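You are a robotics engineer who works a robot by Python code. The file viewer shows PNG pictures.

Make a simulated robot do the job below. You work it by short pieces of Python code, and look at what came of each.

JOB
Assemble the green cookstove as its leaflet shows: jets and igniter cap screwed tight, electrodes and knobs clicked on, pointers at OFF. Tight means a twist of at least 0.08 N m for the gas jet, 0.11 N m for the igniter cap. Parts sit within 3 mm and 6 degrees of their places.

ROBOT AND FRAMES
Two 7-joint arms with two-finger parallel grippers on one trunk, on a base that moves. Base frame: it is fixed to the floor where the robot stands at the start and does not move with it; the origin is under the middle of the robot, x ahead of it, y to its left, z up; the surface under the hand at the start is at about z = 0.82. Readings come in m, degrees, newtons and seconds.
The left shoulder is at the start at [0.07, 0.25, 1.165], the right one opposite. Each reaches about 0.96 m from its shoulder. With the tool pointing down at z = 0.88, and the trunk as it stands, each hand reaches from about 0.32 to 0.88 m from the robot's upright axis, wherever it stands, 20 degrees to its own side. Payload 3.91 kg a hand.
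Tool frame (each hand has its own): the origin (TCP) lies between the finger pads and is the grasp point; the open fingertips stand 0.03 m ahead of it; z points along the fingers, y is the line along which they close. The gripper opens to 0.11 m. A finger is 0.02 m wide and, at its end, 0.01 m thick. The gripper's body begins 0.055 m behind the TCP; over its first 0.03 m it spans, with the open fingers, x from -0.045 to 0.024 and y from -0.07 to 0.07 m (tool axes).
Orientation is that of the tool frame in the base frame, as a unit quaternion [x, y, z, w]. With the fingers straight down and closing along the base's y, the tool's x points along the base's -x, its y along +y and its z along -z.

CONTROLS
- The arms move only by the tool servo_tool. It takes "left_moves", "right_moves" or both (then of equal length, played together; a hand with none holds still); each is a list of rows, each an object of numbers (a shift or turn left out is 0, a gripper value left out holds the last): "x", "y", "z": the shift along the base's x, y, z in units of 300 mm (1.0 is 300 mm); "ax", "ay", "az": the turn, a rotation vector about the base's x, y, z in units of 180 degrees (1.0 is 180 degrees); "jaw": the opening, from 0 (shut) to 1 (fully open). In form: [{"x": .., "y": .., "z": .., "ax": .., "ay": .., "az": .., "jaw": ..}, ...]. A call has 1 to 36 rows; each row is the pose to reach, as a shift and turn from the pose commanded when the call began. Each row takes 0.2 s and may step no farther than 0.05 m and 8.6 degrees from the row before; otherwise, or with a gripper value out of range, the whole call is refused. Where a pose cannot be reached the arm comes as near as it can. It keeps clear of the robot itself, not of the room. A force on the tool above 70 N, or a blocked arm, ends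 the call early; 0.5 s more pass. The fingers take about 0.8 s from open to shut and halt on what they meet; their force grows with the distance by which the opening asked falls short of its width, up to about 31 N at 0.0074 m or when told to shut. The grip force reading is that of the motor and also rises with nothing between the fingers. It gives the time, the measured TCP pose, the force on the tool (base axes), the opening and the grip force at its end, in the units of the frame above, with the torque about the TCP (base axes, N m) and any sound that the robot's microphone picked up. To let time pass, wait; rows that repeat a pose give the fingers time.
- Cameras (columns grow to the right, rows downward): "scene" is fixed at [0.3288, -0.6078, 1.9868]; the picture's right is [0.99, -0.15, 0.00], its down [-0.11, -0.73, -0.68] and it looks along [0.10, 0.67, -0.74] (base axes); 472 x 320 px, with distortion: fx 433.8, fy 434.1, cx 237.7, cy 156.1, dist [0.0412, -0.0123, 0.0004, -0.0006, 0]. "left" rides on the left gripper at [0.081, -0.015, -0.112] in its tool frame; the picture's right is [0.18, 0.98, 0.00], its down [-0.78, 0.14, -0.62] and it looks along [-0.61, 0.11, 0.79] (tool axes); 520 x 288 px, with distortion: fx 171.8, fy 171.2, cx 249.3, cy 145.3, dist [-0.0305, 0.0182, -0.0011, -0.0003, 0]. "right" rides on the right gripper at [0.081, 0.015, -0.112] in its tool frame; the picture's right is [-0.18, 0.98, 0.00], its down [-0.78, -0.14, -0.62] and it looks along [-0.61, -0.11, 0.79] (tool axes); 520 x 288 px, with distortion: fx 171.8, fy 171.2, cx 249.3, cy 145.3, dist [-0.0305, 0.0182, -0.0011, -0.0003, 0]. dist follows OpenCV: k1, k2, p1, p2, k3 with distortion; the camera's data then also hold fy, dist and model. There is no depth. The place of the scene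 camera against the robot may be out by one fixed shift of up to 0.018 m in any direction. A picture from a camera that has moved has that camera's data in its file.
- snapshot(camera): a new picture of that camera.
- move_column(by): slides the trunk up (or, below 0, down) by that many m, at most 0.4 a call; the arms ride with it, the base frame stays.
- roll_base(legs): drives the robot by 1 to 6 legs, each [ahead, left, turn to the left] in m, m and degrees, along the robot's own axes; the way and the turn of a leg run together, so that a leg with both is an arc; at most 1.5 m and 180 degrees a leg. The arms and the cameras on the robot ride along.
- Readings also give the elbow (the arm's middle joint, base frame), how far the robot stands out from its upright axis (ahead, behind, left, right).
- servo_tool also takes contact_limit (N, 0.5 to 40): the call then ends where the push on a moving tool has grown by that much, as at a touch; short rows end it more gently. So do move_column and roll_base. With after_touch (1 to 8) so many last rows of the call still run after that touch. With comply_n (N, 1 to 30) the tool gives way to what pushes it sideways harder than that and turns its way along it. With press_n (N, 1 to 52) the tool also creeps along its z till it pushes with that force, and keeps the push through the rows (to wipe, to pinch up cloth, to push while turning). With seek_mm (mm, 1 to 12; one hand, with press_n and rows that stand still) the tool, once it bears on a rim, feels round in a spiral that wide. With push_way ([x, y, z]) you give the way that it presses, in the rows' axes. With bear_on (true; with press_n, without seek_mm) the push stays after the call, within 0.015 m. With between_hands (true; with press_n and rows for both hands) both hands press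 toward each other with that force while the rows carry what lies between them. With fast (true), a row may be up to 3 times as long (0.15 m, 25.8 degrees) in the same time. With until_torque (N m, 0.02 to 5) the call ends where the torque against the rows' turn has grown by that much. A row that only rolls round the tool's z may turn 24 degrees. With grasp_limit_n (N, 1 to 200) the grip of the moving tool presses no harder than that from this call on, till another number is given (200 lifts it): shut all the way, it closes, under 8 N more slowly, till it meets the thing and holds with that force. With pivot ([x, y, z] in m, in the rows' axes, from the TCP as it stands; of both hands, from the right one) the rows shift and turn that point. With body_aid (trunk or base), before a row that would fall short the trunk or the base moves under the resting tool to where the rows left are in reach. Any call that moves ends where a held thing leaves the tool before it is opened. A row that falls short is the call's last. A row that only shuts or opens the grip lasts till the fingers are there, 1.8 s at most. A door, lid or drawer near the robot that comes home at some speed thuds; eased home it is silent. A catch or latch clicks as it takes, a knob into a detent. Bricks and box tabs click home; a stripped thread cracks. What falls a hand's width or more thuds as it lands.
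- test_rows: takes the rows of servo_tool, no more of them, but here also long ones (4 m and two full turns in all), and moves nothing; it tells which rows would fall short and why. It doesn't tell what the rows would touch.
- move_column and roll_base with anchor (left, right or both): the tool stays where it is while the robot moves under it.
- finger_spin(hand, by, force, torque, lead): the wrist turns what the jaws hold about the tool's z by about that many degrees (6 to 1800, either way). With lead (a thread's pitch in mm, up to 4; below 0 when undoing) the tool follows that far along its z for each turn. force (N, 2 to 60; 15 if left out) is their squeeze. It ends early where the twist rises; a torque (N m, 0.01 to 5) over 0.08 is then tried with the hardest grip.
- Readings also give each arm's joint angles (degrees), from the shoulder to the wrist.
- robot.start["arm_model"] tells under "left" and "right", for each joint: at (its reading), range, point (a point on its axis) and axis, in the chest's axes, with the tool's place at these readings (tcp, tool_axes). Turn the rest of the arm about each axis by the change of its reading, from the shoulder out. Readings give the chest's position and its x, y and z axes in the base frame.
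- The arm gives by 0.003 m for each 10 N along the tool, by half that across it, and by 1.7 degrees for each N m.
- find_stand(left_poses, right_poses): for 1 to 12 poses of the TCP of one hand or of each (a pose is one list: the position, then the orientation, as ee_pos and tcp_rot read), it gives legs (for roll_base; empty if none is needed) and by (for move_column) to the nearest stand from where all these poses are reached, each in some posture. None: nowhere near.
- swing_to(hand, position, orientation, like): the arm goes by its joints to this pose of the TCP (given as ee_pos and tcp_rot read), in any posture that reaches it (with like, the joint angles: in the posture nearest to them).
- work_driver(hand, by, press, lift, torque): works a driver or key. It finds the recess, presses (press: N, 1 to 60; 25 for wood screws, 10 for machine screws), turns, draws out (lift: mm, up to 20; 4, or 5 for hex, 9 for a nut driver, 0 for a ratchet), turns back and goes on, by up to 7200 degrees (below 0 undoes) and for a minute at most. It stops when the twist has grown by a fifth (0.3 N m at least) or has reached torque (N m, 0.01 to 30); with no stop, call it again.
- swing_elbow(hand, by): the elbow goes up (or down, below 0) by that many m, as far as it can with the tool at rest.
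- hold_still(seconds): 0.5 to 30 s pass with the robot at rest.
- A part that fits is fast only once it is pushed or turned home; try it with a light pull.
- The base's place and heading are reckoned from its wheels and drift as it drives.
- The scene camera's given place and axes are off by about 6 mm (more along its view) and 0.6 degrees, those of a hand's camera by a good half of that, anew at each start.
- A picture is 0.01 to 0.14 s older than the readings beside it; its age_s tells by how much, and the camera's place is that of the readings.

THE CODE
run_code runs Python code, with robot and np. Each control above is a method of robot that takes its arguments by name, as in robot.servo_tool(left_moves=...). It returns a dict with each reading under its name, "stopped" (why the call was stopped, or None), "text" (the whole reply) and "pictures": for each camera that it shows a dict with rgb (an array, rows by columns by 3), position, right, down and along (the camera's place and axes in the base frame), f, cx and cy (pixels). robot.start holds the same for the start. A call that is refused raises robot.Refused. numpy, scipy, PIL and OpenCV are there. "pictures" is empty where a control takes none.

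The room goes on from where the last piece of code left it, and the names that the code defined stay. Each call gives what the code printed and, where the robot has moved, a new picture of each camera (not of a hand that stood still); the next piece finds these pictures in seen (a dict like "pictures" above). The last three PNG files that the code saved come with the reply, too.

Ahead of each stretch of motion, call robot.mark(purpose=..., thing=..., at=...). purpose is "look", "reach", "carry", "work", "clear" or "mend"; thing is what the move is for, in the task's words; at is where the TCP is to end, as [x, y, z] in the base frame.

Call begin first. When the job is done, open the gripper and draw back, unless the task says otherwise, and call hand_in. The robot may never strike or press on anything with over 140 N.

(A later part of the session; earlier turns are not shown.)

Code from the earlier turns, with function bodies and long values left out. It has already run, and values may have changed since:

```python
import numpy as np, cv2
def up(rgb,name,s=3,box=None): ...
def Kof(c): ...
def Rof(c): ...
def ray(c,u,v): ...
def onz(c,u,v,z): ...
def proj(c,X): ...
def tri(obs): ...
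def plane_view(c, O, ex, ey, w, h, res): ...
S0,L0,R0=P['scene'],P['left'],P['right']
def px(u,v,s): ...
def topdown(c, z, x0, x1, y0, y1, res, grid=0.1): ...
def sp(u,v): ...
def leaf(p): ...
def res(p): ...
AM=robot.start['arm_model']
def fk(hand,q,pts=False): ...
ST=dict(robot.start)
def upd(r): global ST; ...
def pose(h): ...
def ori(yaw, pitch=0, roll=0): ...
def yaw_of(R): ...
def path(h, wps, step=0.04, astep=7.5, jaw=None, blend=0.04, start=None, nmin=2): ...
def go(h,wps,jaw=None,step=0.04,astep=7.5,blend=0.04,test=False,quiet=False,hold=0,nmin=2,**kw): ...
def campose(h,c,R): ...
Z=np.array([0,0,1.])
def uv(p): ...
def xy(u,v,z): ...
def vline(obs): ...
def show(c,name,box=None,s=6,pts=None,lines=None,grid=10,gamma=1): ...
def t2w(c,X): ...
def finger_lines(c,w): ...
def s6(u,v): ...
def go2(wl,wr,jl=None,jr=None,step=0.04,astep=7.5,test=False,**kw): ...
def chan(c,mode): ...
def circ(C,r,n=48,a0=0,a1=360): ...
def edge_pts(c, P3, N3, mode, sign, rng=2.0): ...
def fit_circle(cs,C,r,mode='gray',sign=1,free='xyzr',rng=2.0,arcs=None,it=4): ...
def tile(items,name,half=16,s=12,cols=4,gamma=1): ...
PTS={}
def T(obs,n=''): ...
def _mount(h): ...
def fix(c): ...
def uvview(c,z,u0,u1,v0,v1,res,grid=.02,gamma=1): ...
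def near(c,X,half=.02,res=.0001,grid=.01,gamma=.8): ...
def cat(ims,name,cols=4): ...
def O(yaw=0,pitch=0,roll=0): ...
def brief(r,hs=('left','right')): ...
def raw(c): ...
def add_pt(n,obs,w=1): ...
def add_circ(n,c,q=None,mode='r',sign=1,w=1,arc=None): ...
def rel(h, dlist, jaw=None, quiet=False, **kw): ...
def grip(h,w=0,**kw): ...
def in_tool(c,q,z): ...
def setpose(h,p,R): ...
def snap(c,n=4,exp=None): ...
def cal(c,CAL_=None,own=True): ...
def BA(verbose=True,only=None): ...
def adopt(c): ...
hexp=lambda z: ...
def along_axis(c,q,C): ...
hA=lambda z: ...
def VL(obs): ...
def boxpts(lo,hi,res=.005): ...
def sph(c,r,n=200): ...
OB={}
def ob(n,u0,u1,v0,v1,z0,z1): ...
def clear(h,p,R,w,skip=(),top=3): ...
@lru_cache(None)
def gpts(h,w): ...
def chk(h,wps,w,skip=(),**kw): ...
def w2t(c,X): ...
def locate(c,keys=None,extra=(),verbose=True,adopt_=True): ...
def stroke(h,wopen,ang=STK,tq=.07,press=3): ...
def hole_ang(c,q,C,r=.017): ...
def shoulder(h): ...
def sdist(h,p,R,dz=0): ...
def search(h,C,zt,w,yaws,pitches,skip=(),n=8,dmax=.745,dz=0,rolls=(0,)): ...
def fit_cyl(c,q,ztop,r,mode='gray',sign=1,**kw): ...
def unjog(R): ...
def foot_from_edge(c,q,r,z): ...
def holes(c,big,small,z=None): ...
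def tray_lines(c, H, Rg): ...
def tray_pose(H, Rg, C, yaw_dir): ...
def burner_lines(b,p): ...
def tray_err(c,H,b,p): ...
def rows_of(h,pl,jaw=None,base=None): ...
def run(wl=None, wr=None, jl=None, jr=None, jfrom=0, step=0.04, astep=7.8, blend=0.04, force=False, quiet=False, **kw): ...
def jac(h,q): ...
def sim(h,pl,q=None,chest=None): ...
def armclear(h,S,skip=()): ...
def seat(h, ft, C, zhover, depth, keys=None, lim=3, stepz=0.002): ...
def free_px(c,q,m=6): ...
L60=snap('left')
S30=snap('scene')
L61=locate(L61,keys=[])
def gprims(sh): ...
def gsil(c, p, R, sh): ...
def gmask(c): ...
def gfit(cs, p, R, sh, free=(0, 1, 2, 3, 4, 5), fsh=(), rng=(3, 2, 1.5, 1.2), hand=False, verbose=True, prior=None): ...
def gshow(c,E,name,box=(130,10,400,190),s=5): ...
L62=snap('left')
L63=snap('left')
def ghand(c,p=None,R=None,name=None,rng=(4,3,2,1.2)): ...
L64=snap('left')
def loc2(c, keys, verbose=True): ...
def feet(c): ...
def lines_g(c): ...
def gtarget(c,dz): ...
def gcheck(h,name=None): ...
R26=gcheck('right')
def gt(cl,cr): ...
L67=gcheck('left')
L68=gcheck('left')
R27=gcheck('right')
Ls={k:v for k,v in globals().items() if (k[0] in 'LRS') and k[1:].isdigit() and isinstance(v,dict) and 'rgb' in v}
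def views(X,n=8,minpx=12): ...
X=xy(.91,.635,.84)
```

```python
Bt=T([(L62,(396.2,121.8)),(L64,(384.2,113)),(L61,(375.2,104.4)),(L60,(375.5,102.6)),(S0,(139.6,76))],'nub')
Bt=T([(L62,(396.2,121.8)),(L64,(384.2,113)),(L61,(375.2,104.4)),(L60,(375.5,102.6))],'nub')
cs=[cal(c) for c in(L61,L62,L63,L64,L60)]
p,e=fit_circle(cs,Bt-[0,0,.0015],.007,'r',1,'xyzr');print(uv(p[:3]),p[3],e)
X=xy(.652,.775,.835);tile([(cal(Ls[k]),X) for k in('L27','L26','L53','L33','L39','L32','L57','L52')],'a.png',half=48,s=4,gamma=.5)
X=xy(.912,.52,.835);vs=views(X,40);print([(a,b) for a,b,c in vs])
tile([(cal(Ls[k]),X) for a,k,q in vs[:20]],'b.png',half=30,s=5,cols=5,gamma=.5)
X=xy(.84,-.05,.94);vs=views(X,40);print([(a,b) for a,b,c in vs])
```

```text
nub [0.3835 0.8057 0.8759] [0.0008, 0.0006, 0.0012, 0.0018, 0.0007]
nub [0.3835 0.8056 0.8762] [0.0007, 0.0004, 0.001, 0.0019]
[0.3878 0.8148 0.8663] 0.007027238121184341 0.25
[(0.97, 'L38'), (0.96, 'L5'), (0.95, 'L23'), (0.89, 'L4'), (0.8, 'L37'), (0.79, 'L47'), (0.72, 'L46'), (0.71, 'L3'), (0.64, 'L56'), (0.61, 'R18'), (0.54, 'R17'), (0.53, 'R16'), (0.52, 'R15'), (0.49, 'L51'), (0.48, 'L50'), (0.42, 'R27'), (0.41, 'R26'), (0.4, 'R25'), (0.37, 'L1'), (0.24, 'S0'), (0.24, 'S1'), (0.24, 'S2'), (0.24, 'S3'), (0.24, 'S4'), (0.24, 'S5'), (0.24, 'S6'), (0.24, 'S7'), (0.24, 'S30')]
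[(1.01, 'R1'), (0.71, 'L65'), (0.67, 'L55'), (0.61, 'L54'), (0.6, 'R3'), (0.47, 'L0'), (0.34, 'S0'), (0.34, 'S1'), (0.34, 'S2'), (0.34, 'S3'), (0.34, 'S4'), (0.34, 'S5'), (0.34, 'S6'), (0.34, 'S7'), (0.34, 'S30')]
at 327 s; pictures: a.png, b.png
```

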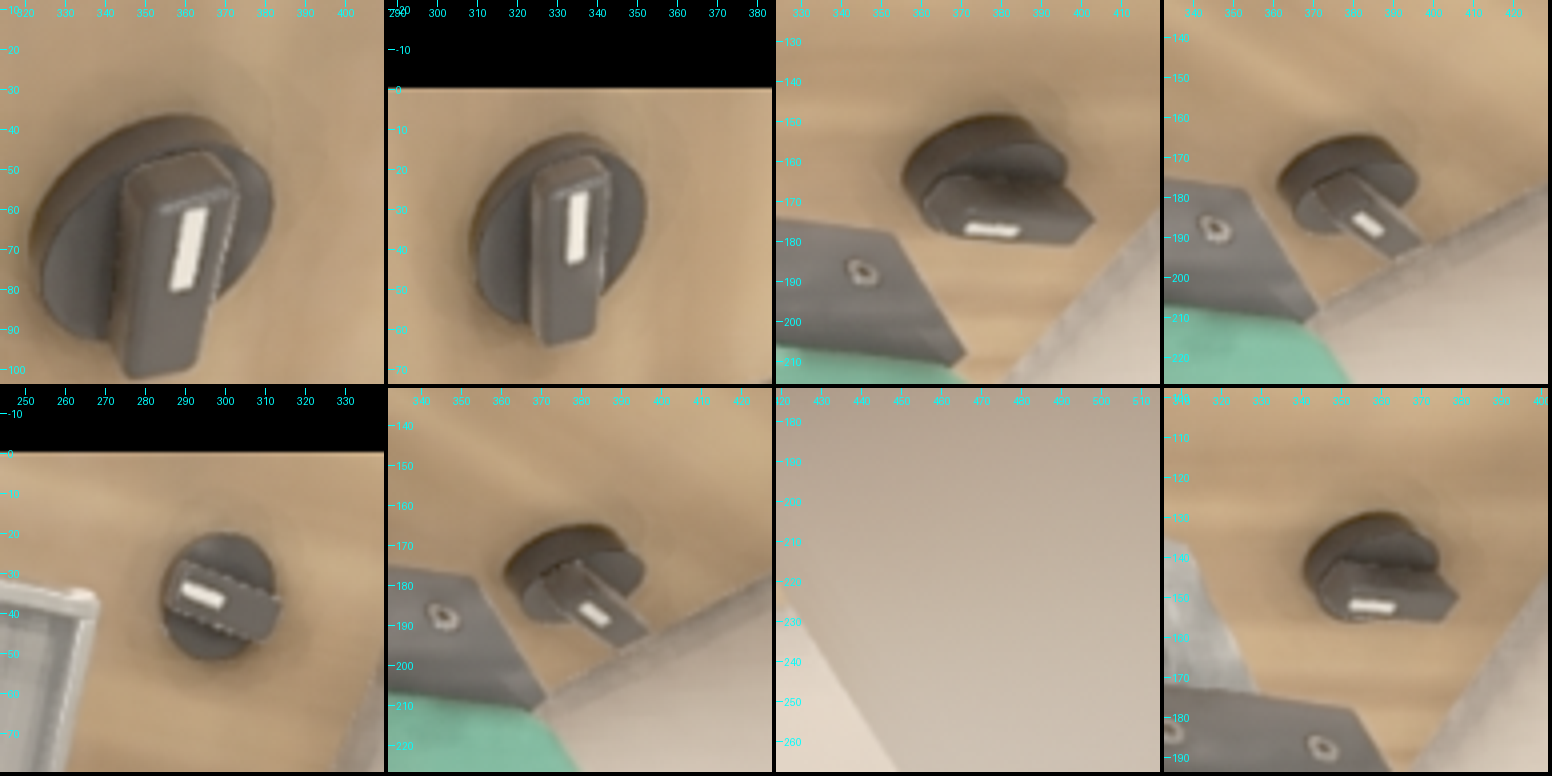

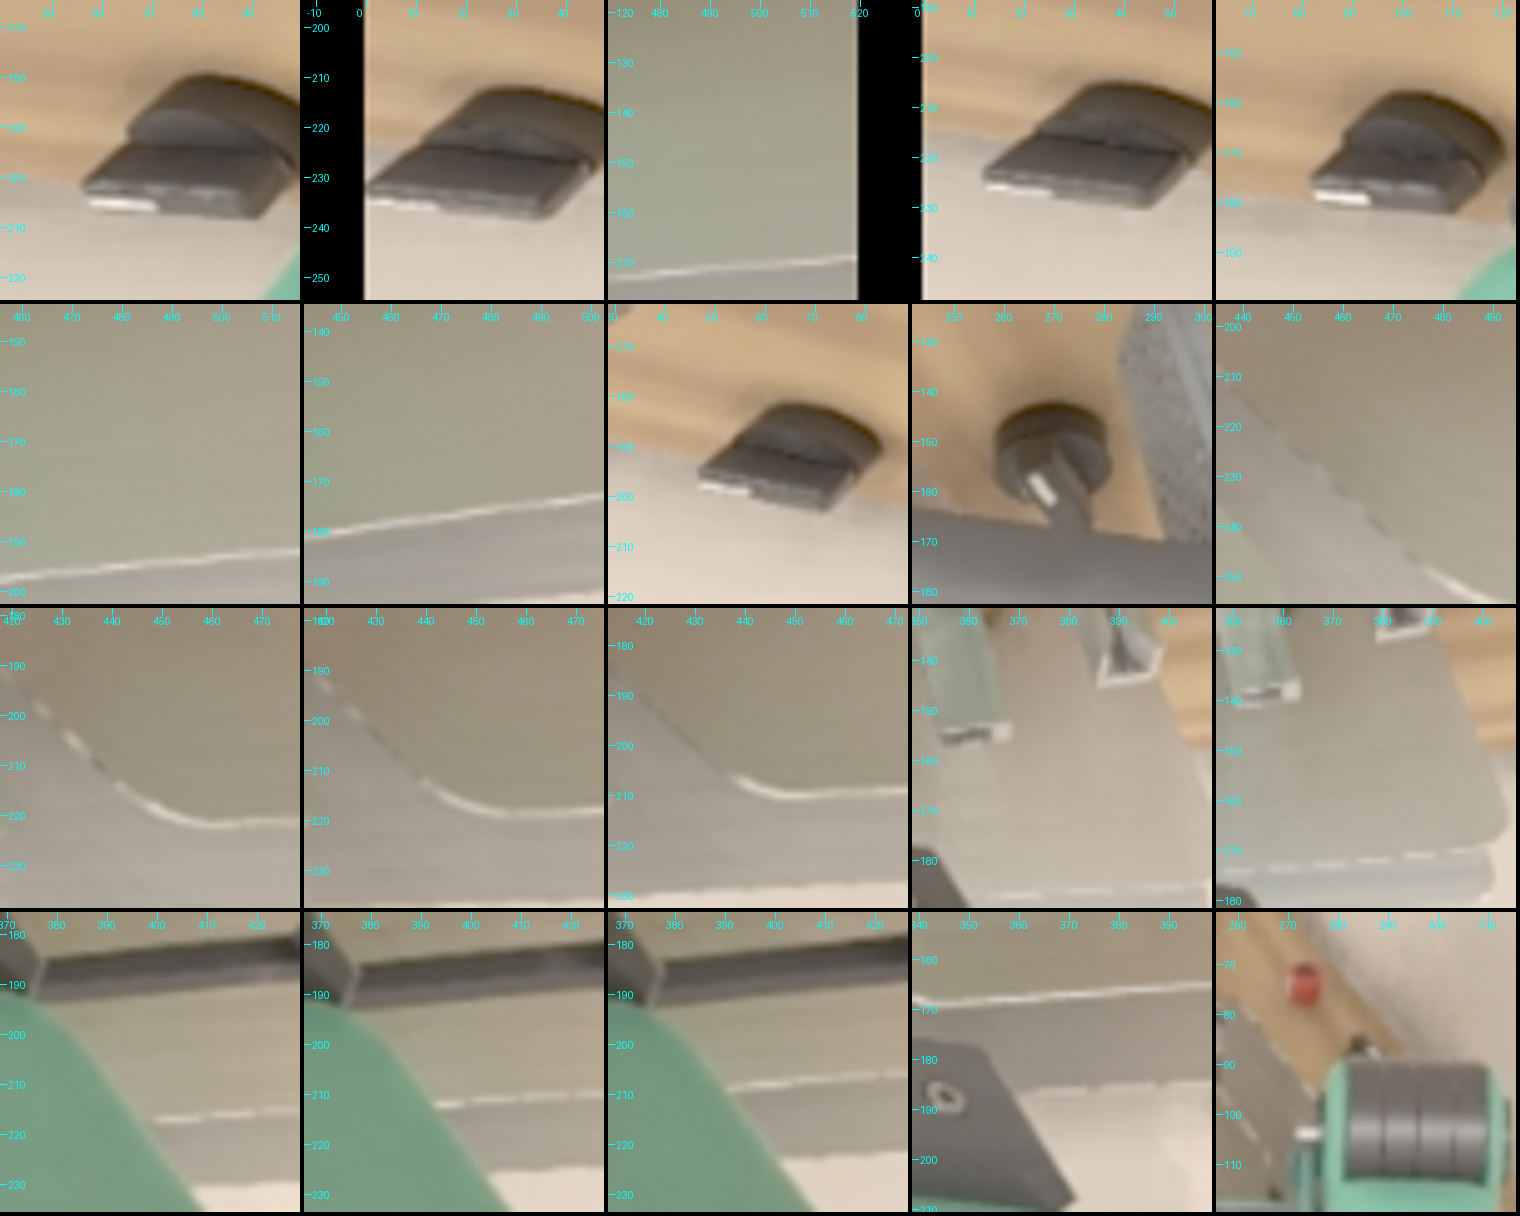

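```python
kA1=T([(Ls['L27'],(363.2,60)),(Ls['L26'],(335.2,26)),(Ls['L39'],(289.5,34.5)),(Ls['L33'],(380.5,184.5)),(Ls['L53'],(371,177))],'A mark outer')
kA2=T([(Ls['L27'],(359,80)),(Ls['L26'],(334.5,43.3)),(Ls['L39'],(299,37.5)),(Ls['L33'],(386.5,189)),(Ls['L53'],(384,177.7))],'A mark inner')
kB1=T([(Ls['L38'],(47.5,204.8)),(Ls['L37'],(82.5,178.8)),(Ls['L56'],(265.7,157)),(Ls['L3'],(47.5,198))],'B outer')
kB2=T([(Ls['L38'],(61,205.7)),(Ls['L37'],(93.8,179.4)),(Ls['L56'],(269.5,161.7)),(Ls['L3'],(57.5,199.3))],'B inner')
for a,b in((kA1,kA2),(kB1,kB2)): d=uv(a-b);print(np.degrees(np.arctan2(d[1],d[0])),np.linalg.norm(d))
Rc=T([(Ls['L48'],(89,44.5)),(Ls['L51'],(448,158.4)),(Ls['L50'],(442.7,149.3)),(S30,(273.5,71.5))],'red button')
for k in ('grateA','grateB'): OB.pop(k,None)
ob('gL',.4395,.625,.279,.465,.8,.96);ob('gR',.440,.626,.067,.253,.8,.96)
ob('batt',.36,.405,.783,.828,.8,.84)
search('left',xy(.3835,.8056,.869),.026,.026,range(-180,180,15),[-15,-10,-5,0,5,10,15],skip=('batt',),n=14)
```

```text
@lru_cache(None)
A mark outer [0.655  0.7699 0.8452] [0.001, 0.0001, 0.0004, 0.001, 0.0004]
A mark inner [0.6564 0.7844 0.8453] [0.001, 0.0002, 0.0012, 0.0007, 0.0005]
B outer [0.9182 0.5096 0.8472] [0.0054, 0.0024, 0.0013, 0.0028]
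B inner [0.9179 0.5234 0.8463] [0.0054, 0.003, 0.0012, 0.0024]
-95.3489258715675 0.014572774511539504
-89.03051854902957 0.013867233353654907
red button [0.9176 0.6378 0.846 ] [0.0009, 0.0006, 0.0006, 0.0008]
(0.0339, 90, 15, 0, np.float64(0.493), [(0.0339, 'box', 'wallL'), (0.0449, 'tips', 'wallL'), (0.0504, 'fing', 'wallL')])
(0.0269, 75, 15, 0, np.float64(0.489), [(0.0269, 'box', 'wallL'), (0.0394, 'tips', 'wallL'), (0.0403, 'rail', 'wallL')])
(0.0269, 105, 15, 0, np.float64(0.501), [(0.0269, 'box', 'wallL'), (0.0394, 'tips', 'wallL'), (0.0403, 'rail', 'wallL')])
(0.0261, 90, 10, 0, np.float64(0.505), [(0.0261, 'box', 'wallL'), (0.0361, 'wrist', 'wallL'), (0.0453, 'tips', 'wallL')])
(0.0219, 60, 15, 0, np.float64(0.487), [(0.0219, 'box', 'wallL'), (0.0278, 'rail', 'wallL'), (0.0315, 'body', 'wallL')])
(0.0219, 120, 15, 0, np.float64(0.512), [(0.0219, 'box', 'wallL'), (0.0278, 'rail', 'wallL'), (0.0315, 'body', 'wallL')])
(0.0194, 75, 10, 0, np.float64(0.502), [(0.0194, 'box', 'wallL'), (0.0333, 'rail', 'wallL'), (0.0352, 'wrist', 'wallL')])
(0.0194, 105, 10, 0, np.float64(0.51), [(0.0194, 'box', 'wallL'), (0.0333, 'rail', 'wallL'), (0.0349, 'wrist', 'wallL')])
(0.0176, 90, 5, 0, np.float64(0.518), [(0.0176, 'wrist', 'wallL'), (0.0186, 'box', 'wallL'), (0.0395, 'rail', 'wallL')])
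(0.0172, 45, 15, 0, np.float64(0.49), [(0.0172, 'rail', 'wallL'), (0.0193, 'box', 'wallL'), (0.0205, 'body', 'wallL')])
(0.0172, 135, 15, 0, np.float64(0.524), [(0.0172, 'rail', 'wallL'), (0.0193, 'box', 'wallL'), (0.0205, 'body', 'wallL')])
(0.0152, 60, 10, 0, np.float64(0.501), [(0.0152, 'box', 'wallL'), (0.0215, 'rail', 'wallL'), (0.0238, 'body', 'wallL')])
(0.0152, 120, 10, 0, np.float64(0.517), [(0.0152, 'box', 'wallL'), (0.0215, 'rail', 'wallL'), (0.0238, 'body', 'wallL')])
(0.0122, 75, 5, 0, np.float64(0.517), [(0.0122, 'box', 'wallL'), (0.0171, 'wrist', 'wallL'), (0.0263, 'rail', 'wallL')])
at 327 s; pictures: none, as the robot has not moved
```

```python
Cb=xy(.3835,.8056,.869);Rb=O(90,12);pb=Cb-Rb.apply([0,0,.026])
pl0=pose('left');pr0=pose('right')
wl=[(pl0[0]+[0,0,.045],pl0[1]),(xy(.43,.60,1.03),O(55,8)),(pb+xy(0,-.012,.055),Rb)]
wr=[(pr0[0]+[0,0,.045],pr0[1]),(xy(.60,.17,1.05),O(45)),(xy(.729,.218,1.03),O(90))]
pl=chk('left',wl,.03,skip=('gL',));S=sim('left',pl);print(armclear('left',S),uv(S[-1][1][3]),S[-1][0].round(),min(sdist('left',*x) for x in pl))
print([clear('left',p,R,.03)[0] for p,R in pl])
pl=chk('right',wr,.03,skip=('gR',));S=sim('right',pl);print(armclear('right',S),uv(S[-1][1][3]),S[-1][0].round())
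n=max(len(path(h,w)) for h,w in(('left',wl),('right',wr)))
print(robot.test_rows(left_moves=rows_of('left',path('left',wl,nmin=n)),right_moves=rows_of('right',path('right',wr,nmin=n)))['text'])
# the rail's front edge in the tool frame
c=L68
for q in((143,151),(353,177),(121,181),(371,207)):
    o,d=ray(c,*q);o=w2t(c,o);d=c['tcp'][1].inv().apply(d);print(q,[(o+d*(z-o[2])/d[2]).round(4) for z in(-.055,-.07)])
print(AM['left']['range'])
```

```text
15 rows; min clearance [(0.0265, 'tips', 'headL', 0), (0.0412, 'box', 'wallL', 14), (0.0499, 'tips', 'headL', 1)]
[(0.008, 'elbow', 'wallL', 7), (0.009, 'elbow', 'wallL', 6)] [0.099  0.7756 1.3711] [ 55. 104. -95. 112.  68. -54. 108.] 0.31396022086309255
[(0.0065, 'tips', 'gL'), (0.0297, 'tips', 'gL'), (0.0309, 'tips', 'gL'), (0.0316, 'tips', 'gL'), (0.0324, 'tips', 'gL'), (0.0371, 'tips', 'gL'), (0.0591, 'tips', 'gL'), (0.0849, 'tips', 'pFL'), (0.1064, 'tips', 'pFL'), (0.1319, 'tips', 'pFL'), (0.151, 'box', 'wallL'), (0.1185, 'box', 'wallL'), (0.0866, 'box', 'wallL'), (0.0552, 'box', 'wallL'), (0.0412, 'box', 'wallL')]
15 rows; min clearance [(0.0257, 'tips', 'headR', 0), (0.0504, 'tips', 'headR', 1), (0.0522, 'tips', 'sideR', 14)]
[(0.168, 'fore', 'leaf11', 11), (0.169, 'fore', 'leaf10', 11)] [0.3732 0.0498 1.6268] [ 147.  -23. -147.   81.  137. -113.  -92.]
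right hand would fall short: row 12, 13, 14, 15 (row 12: joint 7 at its end (1 is at the shoulder); short by 0.011 m and 4.0 degrees; another posture of the arm reaches the last pose; with body_aid the robot looks for a place from which the rows are in reach)
(143, 151) [array([ 0.0238, -0.0539, -0.055 ]), array([ 0.0384, -0.0442, -0.07  ])]
(353, 177) [array([ 0.0246,  0.0531, -0.055 ]), array([ 0.039 ,  0.0365, -0.07  ])]
(121, 181) [array([-0.0012, -0.0702, -0.055 ]), array([ 0.0196, -0.0565, -0.07  ])]
(371, 207) [array([ 0.    ,  0.0809, -0.055 ]), array([ 0.0205,  0.0575, -0.07  ])]
[[-66.0, 170.0], [-23.0, 147.0], [-147.0, 147.0], [2.0, 144.0], [-164.0, 164.0], [-115.0, 115.0], [-172.0, 172.0]]
at 327 s; pictures: scene
```

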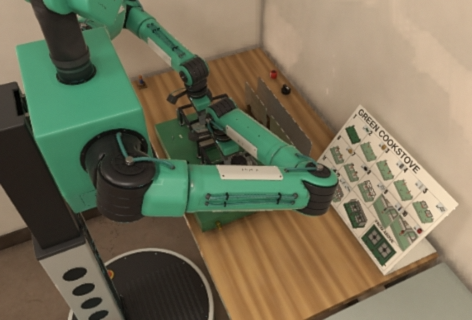

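```python
wr=[(pr0[0]+[0,0,.045],pr0[1]),(xy(.60,.17,1.05),O(-45)),(xy(.729,.218,1.03),O(-90))]
pl=chk('right',wr,.03,skip=('gR',));S=sim('right',pl);print(armclear('right',S),uv(S[-1][1][3]),S[-1][0].round())
n=max(len(path(h,w)) for h,w in(('left',wl),('right',wr)))
print(robot.test_rows(left_moves=rows_of('left',path('left',wl,nmin=n)),right_moves=rows_of('right',path('right',wr,nmin=n)))['text'])
def qs(h,wps):
    S=sim(h,path(h,wps));return S[-1][0].round(),uv(S[-1][1][3]).round(3),round(sdist(h,*wps[-1]),3)
for nm,C,ys in(('bat',xy(.3916,.2659,.925),(0,45,60,90)),('kL',xy(.39,.403,.925),(0,90,-90,-180)),('kR',xy(.39,.128,.925),(0,90,-90,-180))):
    for y in ys:
        print(nm,y,qs('left',[(C+[0,0,.05],O(y/2)),(C,O(y))]))
```

```text
15 rows; min clearance [(0.0257, 'tips', 'headR', 0), (0.0504, 'tips', 'headR', 1), (0.0522, 'tips', 'sideR', 14)]
[(0.183, 'fore', 'gR', 0), (0.203, 'fore', 'headR', 0)] [ 0.5578 -0.1101  1.2381] [  77.    2.  -86.   68. -103.   88.  -25.]
every row is in reach
bat 0 (array([ 51.,  42., -95., 135.,  48., -90.,  95.]), array([0.408, 0.636, 1.131]), np.float64(0.331))
bat 45 (array([ 45.,  42., -88., 135.,  46., -94., 136.]), array([0.384, 0.636, 1.106]), np.float64(0.331))
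bat 60 (array([ 42.,  42., -85., 135.,  45., -95., 150.]), array([0.376, 0.636, 1.097]), np.float64(0.331))
bat 90 (array([  28.,   39.,  -70.,  135.,   40., -103.,  171.]), array([0.323, 0.624, 1.047]), np.float64(0.331))
kL 0 (array([ 50.,  68., -94., 139.,  48., -76.,  77.]), array([0.295, 0.746, 1.217]), np.float64(0.309))
kL 90 (array([ 41.,  68., -84., 139.,  48., -79., 164.]), array([0.279, 0.746, 1.2  ]), np.float64(0.309))
kL -90 (array([  59.,   67., -104.,  139.,   49.,  -73.,  -10.]), array([0.312, 0.745, 1.234]), np.float64(0.309))
kL -180 (array([  69.,   66., -115.,  139.,   49.,  -70.,  -98.]), array([0.33 , 0.741, 1.254]), np.float64(0.309))
kR 0 (array([ 52.,  18., -95., 124.,  51., -96., 105.]), array([0.471, 0.489, 1.089]), np.float64(0.4))
kR 90 (array([  24.,   15.,  -70.,  123.,   31., -115.,  172.]), array([0.333, 0.466, 0.972]), np.float64(0.4))
kR -90 (array([  66.,   15., -107.,  124.,   57.,  -84.,   23.]), array([0.52 , 0.472, 1.161]), np.float64(0.4))
kR -180 (array([  78.,   11., -118.,  124.,   62.,  -73.,  -60.]), array([0.551, 0.44 , 1.233]), np.float64(0.4))
at 327 s; pictures: scene
```

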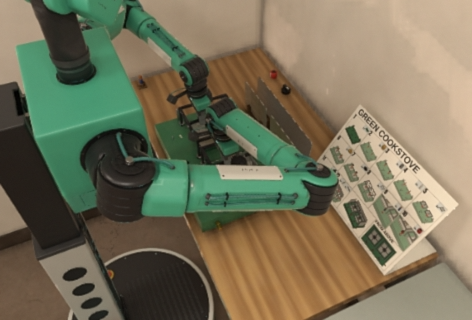

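```python
robot.mark(purpose='clear',thing='grates',at=[float(x) for x in pl0[0]+[0,0,.045]])
r=upd(robot.servo_tool(left_moves=[dict(jaw=.03/.11)],right_moves=[dict(jaw=.03/.11)]));brief(r)
L69=gcheck('left');R28=gcheck('right')
```

```text
t 328.2 stopped: None
left uvz [0.4905 0.3731 0.9782] yaw 0.0 z [ 0.051  0.001 -0.999] F [ 0.5 -0.2  0. ] T [ 0.01  0.02 -0.02] w 0.0297 0.0 
   q [60.4, 59.5, -86.8, 132.4, 60.8, -83.1, 74.2] elb [0.358 0.717 1.218] out 0.655
right uvz [0.4896 0.161  0.9773] yaw 0.3 z [ 0.034 -0.005 -0.999] F [-0.2  0.1 -0.2] T [-0.02 -0.02  0.03] w 0.0298 0.0 
   q [74.7, 15.2, -100.8, 115.2, -111.8, 84.0, -77.2] elb [ 0.542 -0.201  1.217] out 0.655
  > left joints allow a turn about the tool's z of: [250.0, -100.0]
  > right joints allow a turn about the tool's z of: [270.0, -100.0]
loc2 [27, 20, 17] shift [ 0.2 -0.7  0.4] rot [-0.03 -0.    0.02] rms 0.14
n 140 rms 0.33 sd [0.06 0.1  0.13 1.74 1.72 0.97]
left in tool [-0.0413 -0.0002  0.0213] world [0.5328 0.3726 0.9593] tilt [-0.56 -0.13  0.06] rel [-0.64  2.78  0.05]
[[0.6, -0.1, -7.0], [0.7, -0.2, -5.4], [0.7, 0.1, -7.5], [0.2, 0.1, -5.8]]
loc2 [32, 34, 26] shift [ 0.1 -0.5  1.5] rot [-0.    0.   -0.16] rms 0.20
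n 129 rms 0.34 sd [0.06 0.1  0.19 1.7  2.57 1.12]
right in tool [-0.041  -0.0013  0.0216] world [0.5323 0.1595 0.9586] tilt [ 0.86 -0.24  0.24] rel [1.1  1.68 0.13]
[[-0.2, 0.8, -5.4], [0.0, 0.9, -7.8], [-0.7, 0.8, -6.1], [-0.3, 0.4, -8.8]]
at 328 s; pictures: scene, right, left
```

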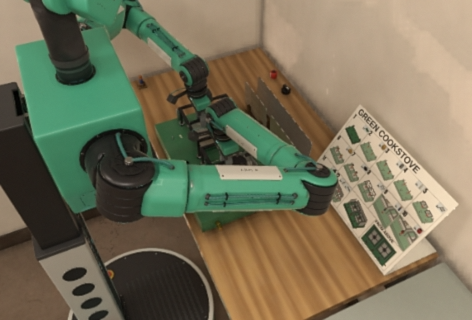

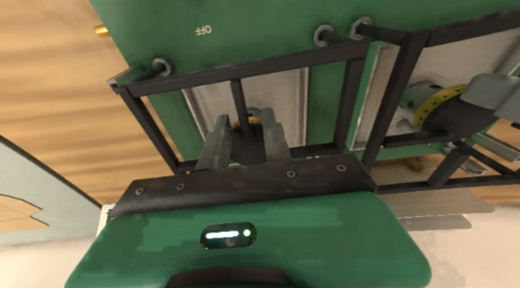

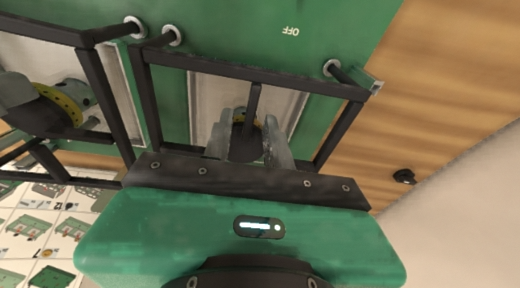

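```python
pl0=pose('left');pr0=pose('right')
wl=[(pl0[0]+[0,0,.045],pl0[1]),(xy(.43,.60,1.03),O(55,8)),(pb+xy(0,-.010,.05),Rb)]
wr=[(pr0[0]+[0,0,.045],pr0[1]),(xy(.60,.17,1.05),O(-45)),(xy(.729,.218,1.03),O(-90))]
robot.mark(purpose='reach',thing='battery',at=[float(x) for x in wl[-1][0]])
r=run(wl,wr)
L70=snap('left');R29=snap('right')
show(L70,'a.png',s=3,grid=20,pts=[Bt]);show(R29,'b.png',s=3,grid=20)
```

```text
t 331.8 stopped: None
left uvz [0.3835 0.7899 0.9436] yaw 90.2 z [-0.002  0.203 -0.979] F [ 0.6 -0.5 -0.2] T [-0.    0.03 -0.01] w 0.0297 0.0 
   q [54.8, 104.4, -95.3, 111.7, 67.8, -53.1, 108.7] elb [0.098 0.777 1.371] out 0.704
right uvz [0.7306 0.2176 1.0287] yaw -90.1 z [-0.004  0.009 -1.   ] F [ 0.3 -0.2 -1. ] T [-0.    0.02 -0.01] w 0.0298 0.0 
   q [77.3, 2.8, -86.6, 68.6, -102.6, 87.5, -24.2] elb [ 0.559 -0.116  1.24 ] out 0.704
  > left joints allow a turn about the tool's z of: [280.0, -60.0]
  > right joints allow a turn about the tool's z of: [200.0, -140.0]
at 332 s; pictures: scene, right, left, a.png, b.png
```

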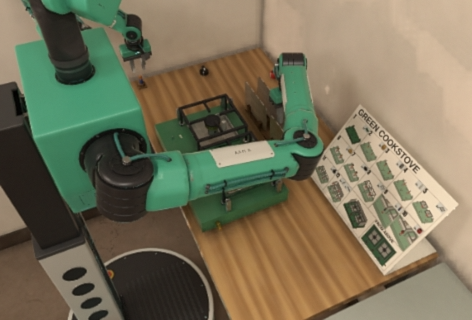

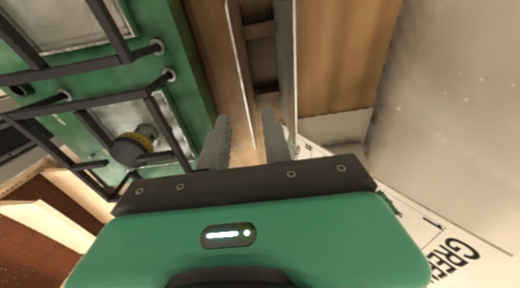

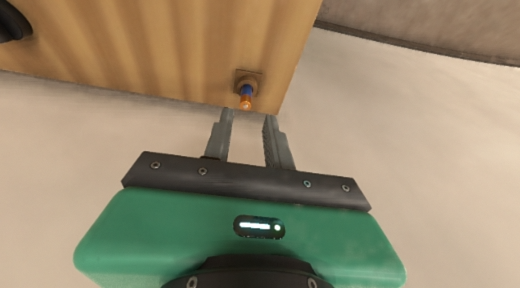

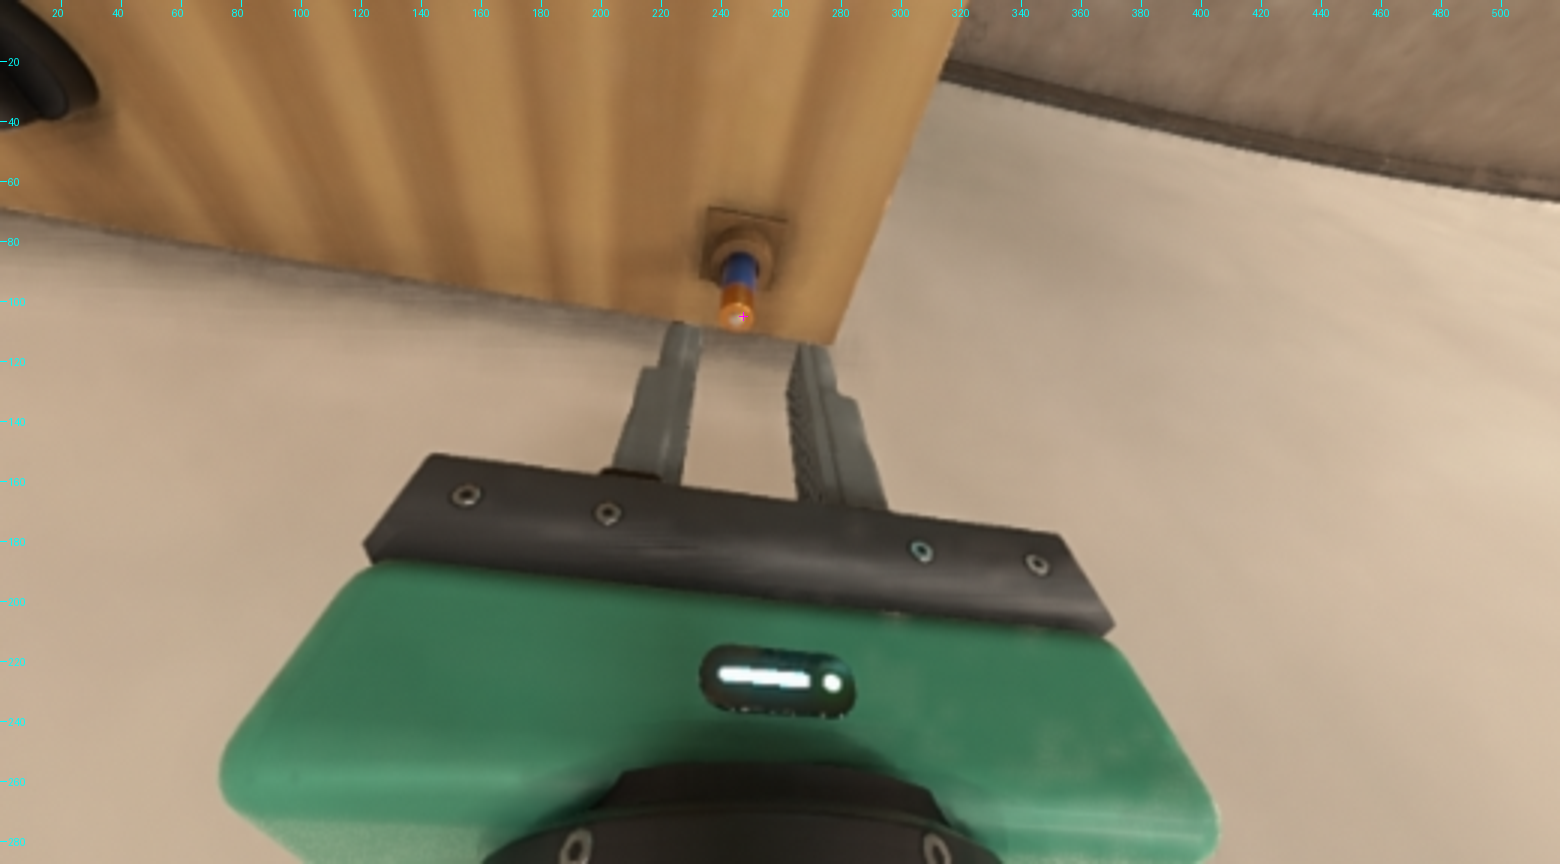

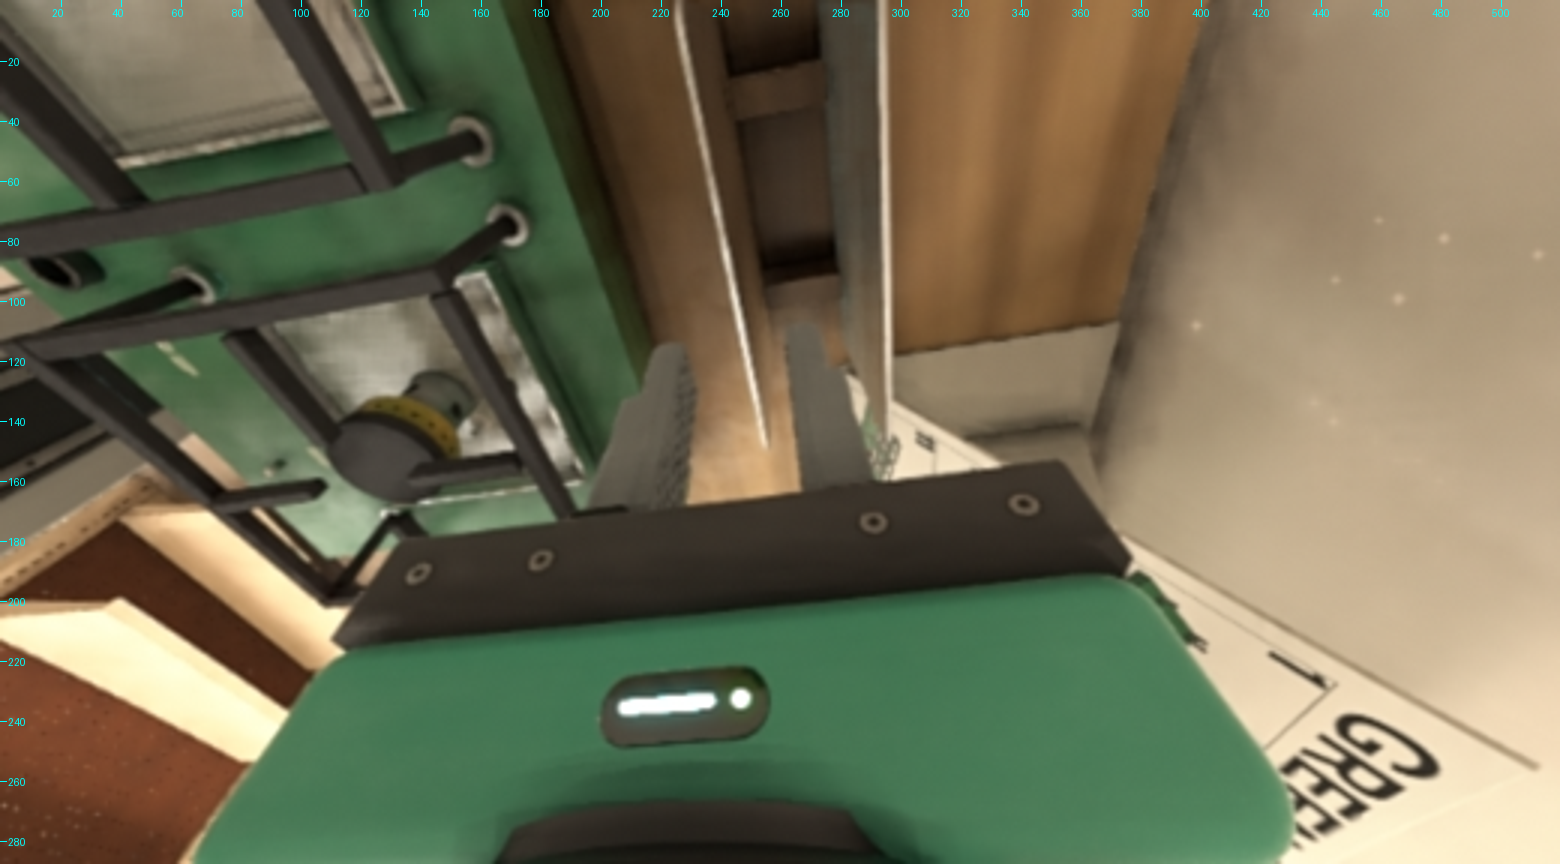

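```python
tile([(L70,(246,97))],'a.png',half=22,s=20)
Bt=T([(L62,(396.2,121.8)),(L61,(375.2,104.4)),(L70,(245.2,106.2))],'nub')
cs=[cal(c) for c in(L61,L62,L70)]
p,e=fit_circle(cs,Bt-[0,0,.0015],.007,'r',1,'xyzr');print(uv(p[:3]),p[3],e)
for z in(.866,.869,.872,.875): print(z,[uv(onz(c,*q,z))[:2].round(4) for c,q in((L62,(396.2,121.8)),(L61,(375.2,104.4)),(L70,(245.2,106.2)))])
show(L70,'b.png',(224,75,268,119),20,lines=[circ(p[:3],p[3],24)]+[circ(np.r_[p[:2],z],p[3],24) for z in(.85,.835)])
```

```text
nub [0.3858 0.8102 0.872 ] [0.0003, 0.0001, 0.0004]
[0.3862 0.8103 0.8711] 0.006979036408593935 0.32
0.866 [array([0.3882, 0.8164]), array([0.3877, 0.8153]), array([0.3851, 0.8151])]
0.869 [array([0.387 , 0.8131]), array([0.3868, 0.8127]), array([0.3853, 0.8129])]
0.872 [array([0.3858, 0.8098]), array([0.3858, 0.8101]), array([0.3856, 0.8106])]
0.875 [array([0.3846, 0.8065]), array([0.3848, 0.8075]), array([0.3858, 0.8083])]
at 332 s; pictures: a.png, b.png
```

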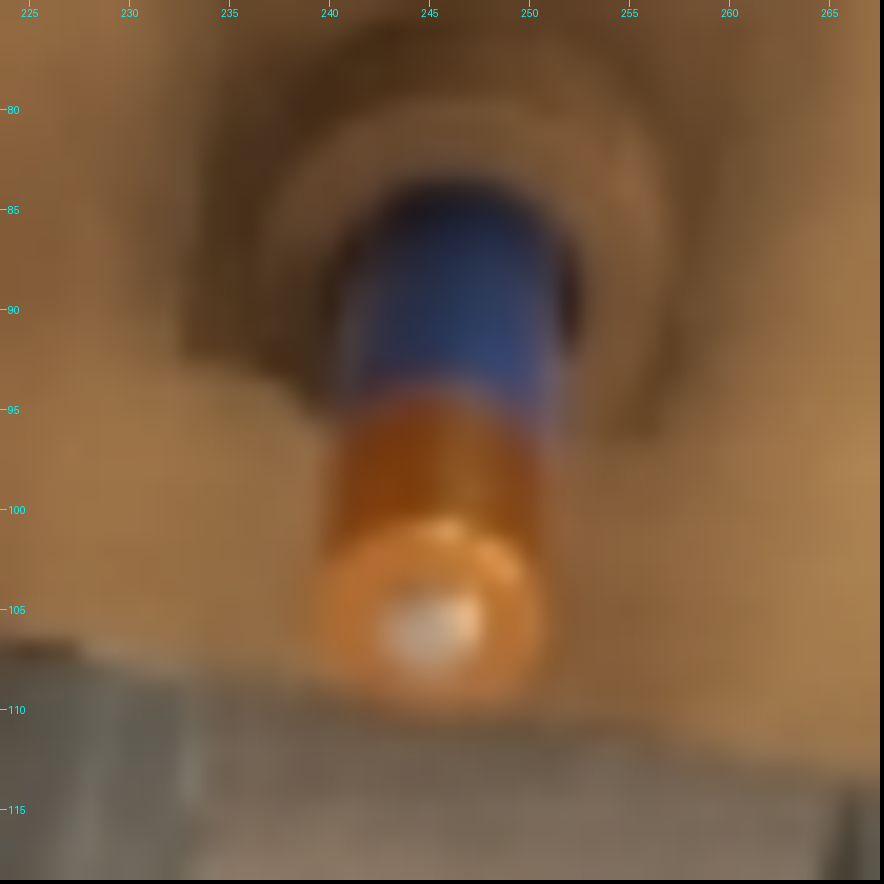

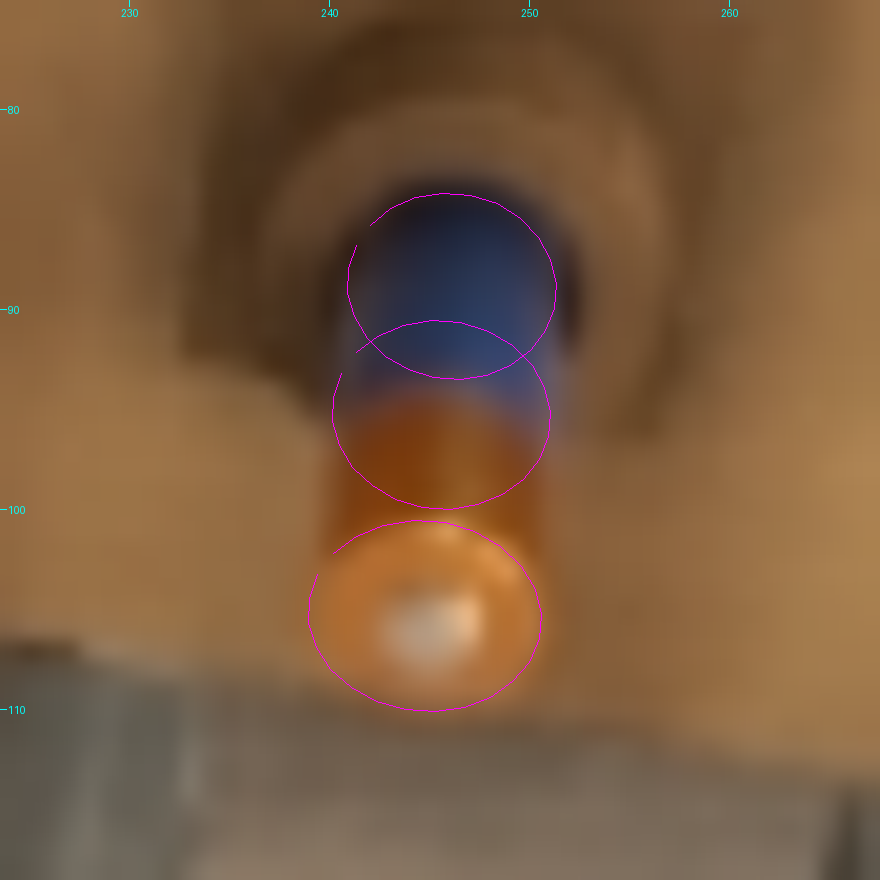

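```python
Cb=xy(.3858,.8103,.866);pb=Cb-Rb.apply([0,0,.0275]);print(clear('left',pb,Rb,.03))
robot.mark(purpose='reach',thing='battery',at=[float(x) for x in pb])
r=run([(pb,Rb)],step=.02)
L71=snap('left')
p,e=fit_circle([L71],xy(.3858,.8103,.871),.007,'r',1,'xy',rng=3);print(uv(p[:3]),e,w2t(L71,p[:3]))
show(L71,'a.png',(205,65,295,155),10,lines=[circ(p[:3],.007,24)]+[circ(np.r_[p[:2],z],.007,24) for z in(.835,)])
```

```text
[(0.0185, 'tips', 'batt'), (0.0248, 'box', 'wallL'), (0.0391, 'wrist', 'wallL')]
t 333.0 stopped: None
left uvz [0.384  0.8039 0.8933] yaw 89.9 z [-0.002  0.213 -0.977] F [-0.3 -0.2 -0.1] T [ 0.    0.   -0.01] w 0.0297 0.1 
   q [52.0, 99.2, -98.8, 105.2, 65.3, -46.9, 110.7] elb [0.131 0.783 1.348] out 0.713
  > left joints allow a turn about the tool's z of: [280.0, -60.0]
[0.3854 0.8106 0.871 ] 0.3 [-0.0016 -0.0004  0.0227]
at 333 s; pictures: scene, left, a.png
```

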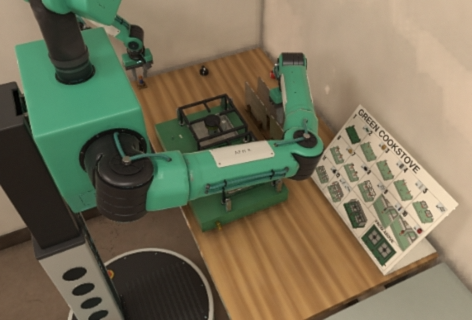

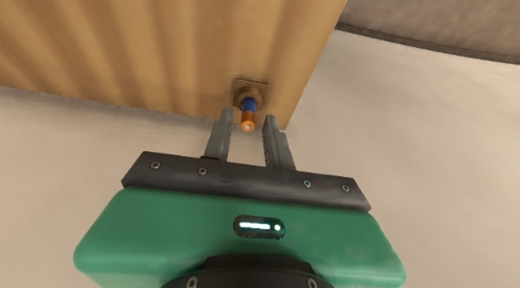

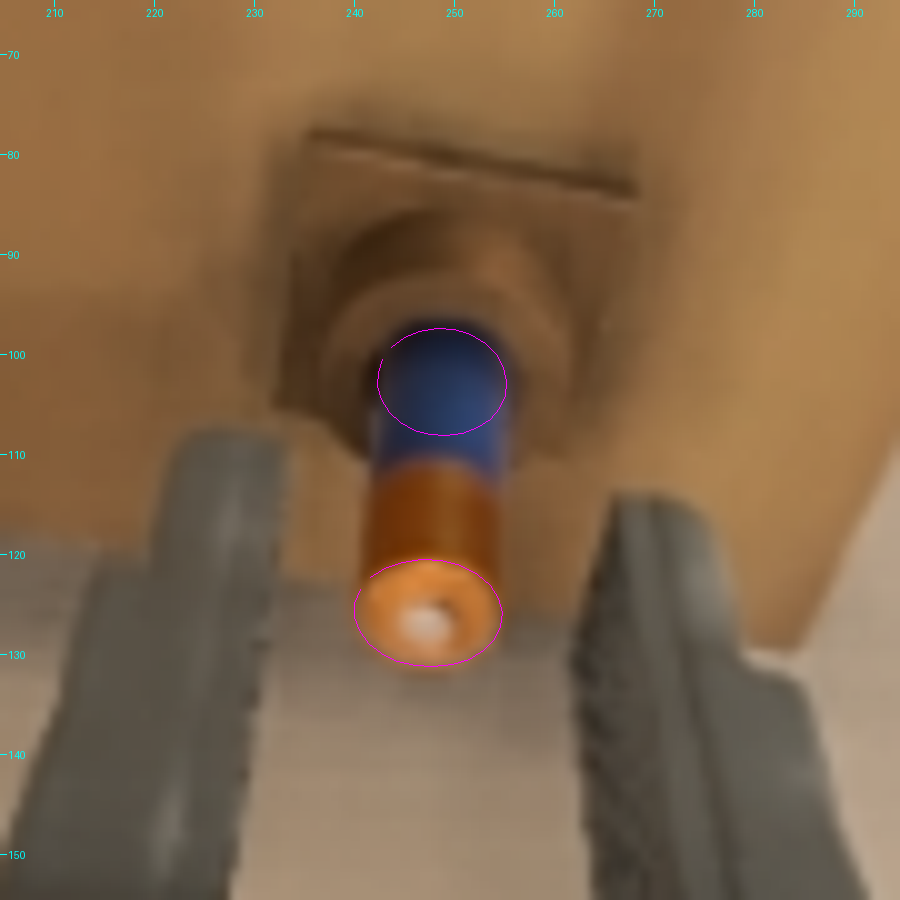

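```python
r=grip('left',0,grasp_limit_n=15)
L72=snap('left')
p,e=fit_circle([L72],xy(.3854,.8106,.871),.007,'r',1,'xy',rng=3);bt_top=w2t(L72,p[:3]);bt_ax=L72['tcp'][1].inv().apply([0,0,-1]);bt_bot=bt_top+bt_ax*.0495;print(bt_top,bt_bot,e)
Rh=O(50,12);pt=PTS['bat']+[0,0,.010]-Rh.apply(bt_bot);p0,R0=pose('left')
wl=[(p0+[0,0,.045],R0),(xy(.385,.70,.995),O(80,12)),(xy(.386,.33,.995),Rh),(pt,Rh)]
pl=chk('left',wl,.014,blend=.03);S=sim('left',pl);print(armclear('left',S),S[-1][0].round(),min(sdist('left',*x) for x in pl))
assert ST['left_grip_width']>.01
robot.mark(purpose='carry',thing='battery',at=[float(x) for x in pt])
r=run(wl,blend=.03)
L73=snap('left')
show(L73,'a.png',s=3,grid=20,lines=[circ(PTS['bat'],.0082,24),circ(t2w(L73,bt_bot),.007,24),circ(t2w(L73,bt_top),.007,24)])
show(L73,'b.png',(205,55,295,145),10,lines=[circ(PTS['bat'],.0082,24),circ(t2w(L73,bt_bot),.007,24),circ(t2w(L73,bt_top),.007,24)],gamma=.6)
```

```text
t 334.2 stopped: None
left uvz [0.3847 0.8043 0.8928] yaw 90.0 z [-0.002  0.213 -0.977] F [0.3 0.1 0.4] T [ 0.02 -0.01 -0.01] w 0.0129 13.3 
   q [51.9, 99.0, -98.8, 105.2, 65.0, -47.0, 111.0] elb [0.128 0.783 1.352] out 0.713
  > left joints allow a turn about the tool's z of: [280.0, -60.0]
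[-0.0017  0.0002  0.0229] [0.0089 0.0001 0.0712] 0.2
17 rows; min clearance [(0.0251, 'box', 'wallL', 0), (0.0275, 'fing', 'gR', 16), (0.0285, 'tips', 'gL', 15)]
[(0.008, 'elbow', 'wallL', 7), (0.008, 'elbow', 'wallL', 8)] [  53.   34.  -93.  140.   46. -109.  153.] 0.24762018939403735
Traceback (most recent call last):
  File "code128", line 9, in <module>
    r=run(wl,blend=.03)
  File "code82", line 24, in run
    if 'every row is in reach' not in t and not force: raise RuntimeError(t)
                                                       ^^^^^^^^^^^^^^^^^^^^^
RuntimeError: left hand would fall short: row 10, 11, 12, 13, 14, 15, 16, 17 (row 10: joint 4 at its end (1 is at the shoulder); short by 0.039 m and 3.0 degrees; another posture of the arm reaches the last pose; with body_aid the robot looks for a place from which the rows are in reach)
at 334 s; pictures: scene, left
```

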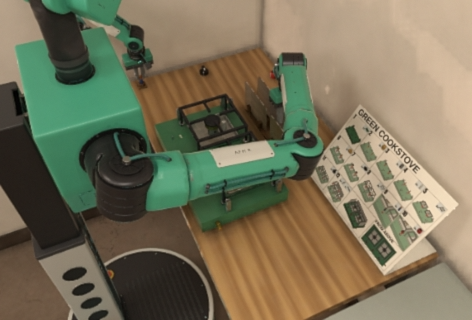

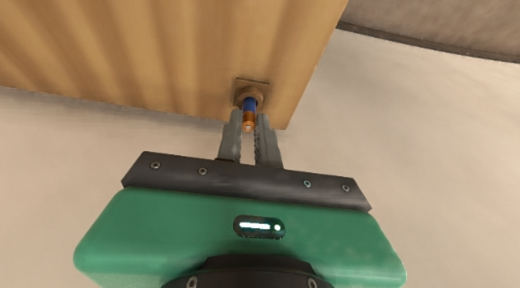

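```python
Rh=O(62,12);pt=PTS['bat']+[0,0,.010]-Rh.apply(bt_bot)
for wl in ([(p0+[0,0,.045],R0),(xy(.40,.68,.99),O(82,8)),(xy(.408,.42,.995),O(62,-6)),(xy(.398,.28,.99),O(62,6)),(pt,Rh)],):
    pl=chk('left',wl,.014,blend=.03);S=sim('left',pl);print(armclear('left',S),S[-1][0].round(),[round(sdist('left',*x),3) for x in pl])
    print([uv(p+R.apply(bt_bot)).round(3).tolist() for p,R in pl])
    go('left',wl,blend=.03,test=True)
```

```text
17 rows; min clearance [(0.0142, 'tips', 'gL', 10), (0.0142, 'tips', 'gL', 11), (0.0154, 'tips', 'gL', 12)]
[(0.008, 'elbow', 'wallL', 7), (0.008, 'elbow', 'wallL', 8)] [  57.   33.  -96.  139.   51. -107.  167.] [np.float64(0.495), np.float64(0.473), np.float64(0.444), np.float64(0.416), np.float64(0.39), np.float64(0.368), np.float64(0.349), np.float64(0.332), np.float64(0.318), np.float64(0.307), np.float64(0.299), np.float64(0.294), np.float64(0.283), np.float64(0.281), np.float64(0.287), np.float64(0.301), np.float64(0.31)]
[[0.385, 0.811, 0.843], [0.387, 0.797, 0.872], [0.391, 0.761, 0.887], [0.395, 0.724, 0.901], [0.399, 0.687, 0.914], [0.4, 0.647, 0.919], [0.401, 0.606, 0.92], [0.401, 0.566, 0.921], [0.401, 0.525, 0.922], [0.401, 0.485, 0.923], [0.401, 0.444, 0.924], [0.4, 0.404, 0.925], [0.399, 0.369, 0.923], [0.399, 0.335, 0.921], [0.398, 0.3, 0.919], [0.395, 0.273, 0.91], [0.392, 0.266, 0.9]]
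17 every row is in reach
at 334 s; pictures: scene
```

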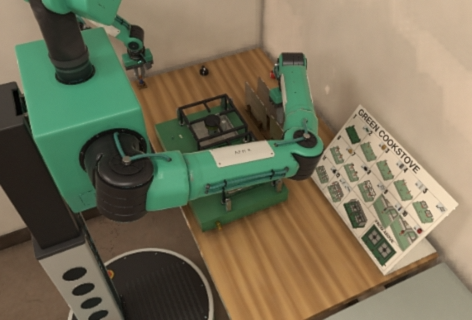

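```python
Rh=O(57,12);pt=PTS['bat']+[0,0,.010]-Rh.apply(bt_bot)
wl=[(p0+[0,0,.06],R0),(xy(.40,.68,.99),O(82,8)),(xy(.408,.42,.995),O(62,-6)),(xy(.40,.28,.99),O(58,5)),(pt,Rh)]
robot.mark(purpose='carry',thing='battery',at=[float(x) for x in pt])
r=run(wl,blend=.028)
L73=snap('left')
def bl(c): return [circ(PTS['bat'],.0082,24),circ(t2w(c,bt_bot),.007,24),circ(t2w(c,bt_top),.007,24)]
show(L73,'a.png',s=3,grid=20,lines=bl(L73))
show(L73,'b.png',(205,55,295,145),10,lines=bl(L73),gamma=.6)
```

```text
t 338.1 stopped: None
left uvz [0.3899 0.2614 0.9727] yaw 56.8 z [ 0.109  0.167 -0.98 ] F [-0.2  0.1  0.6] T [-0.   -0.01  0.02] w 0.0129 13.5 
   q [57.5, 33.2, -97.1, 140.2, 49.8, -106.4, 163.1] elb [0.457 0.586 1.139] out 0.524
  > left joints allow a turn about the tool's z of: [360.0, -20.0]
at 338 s; pictures: scene, left, a.png, b.png
```

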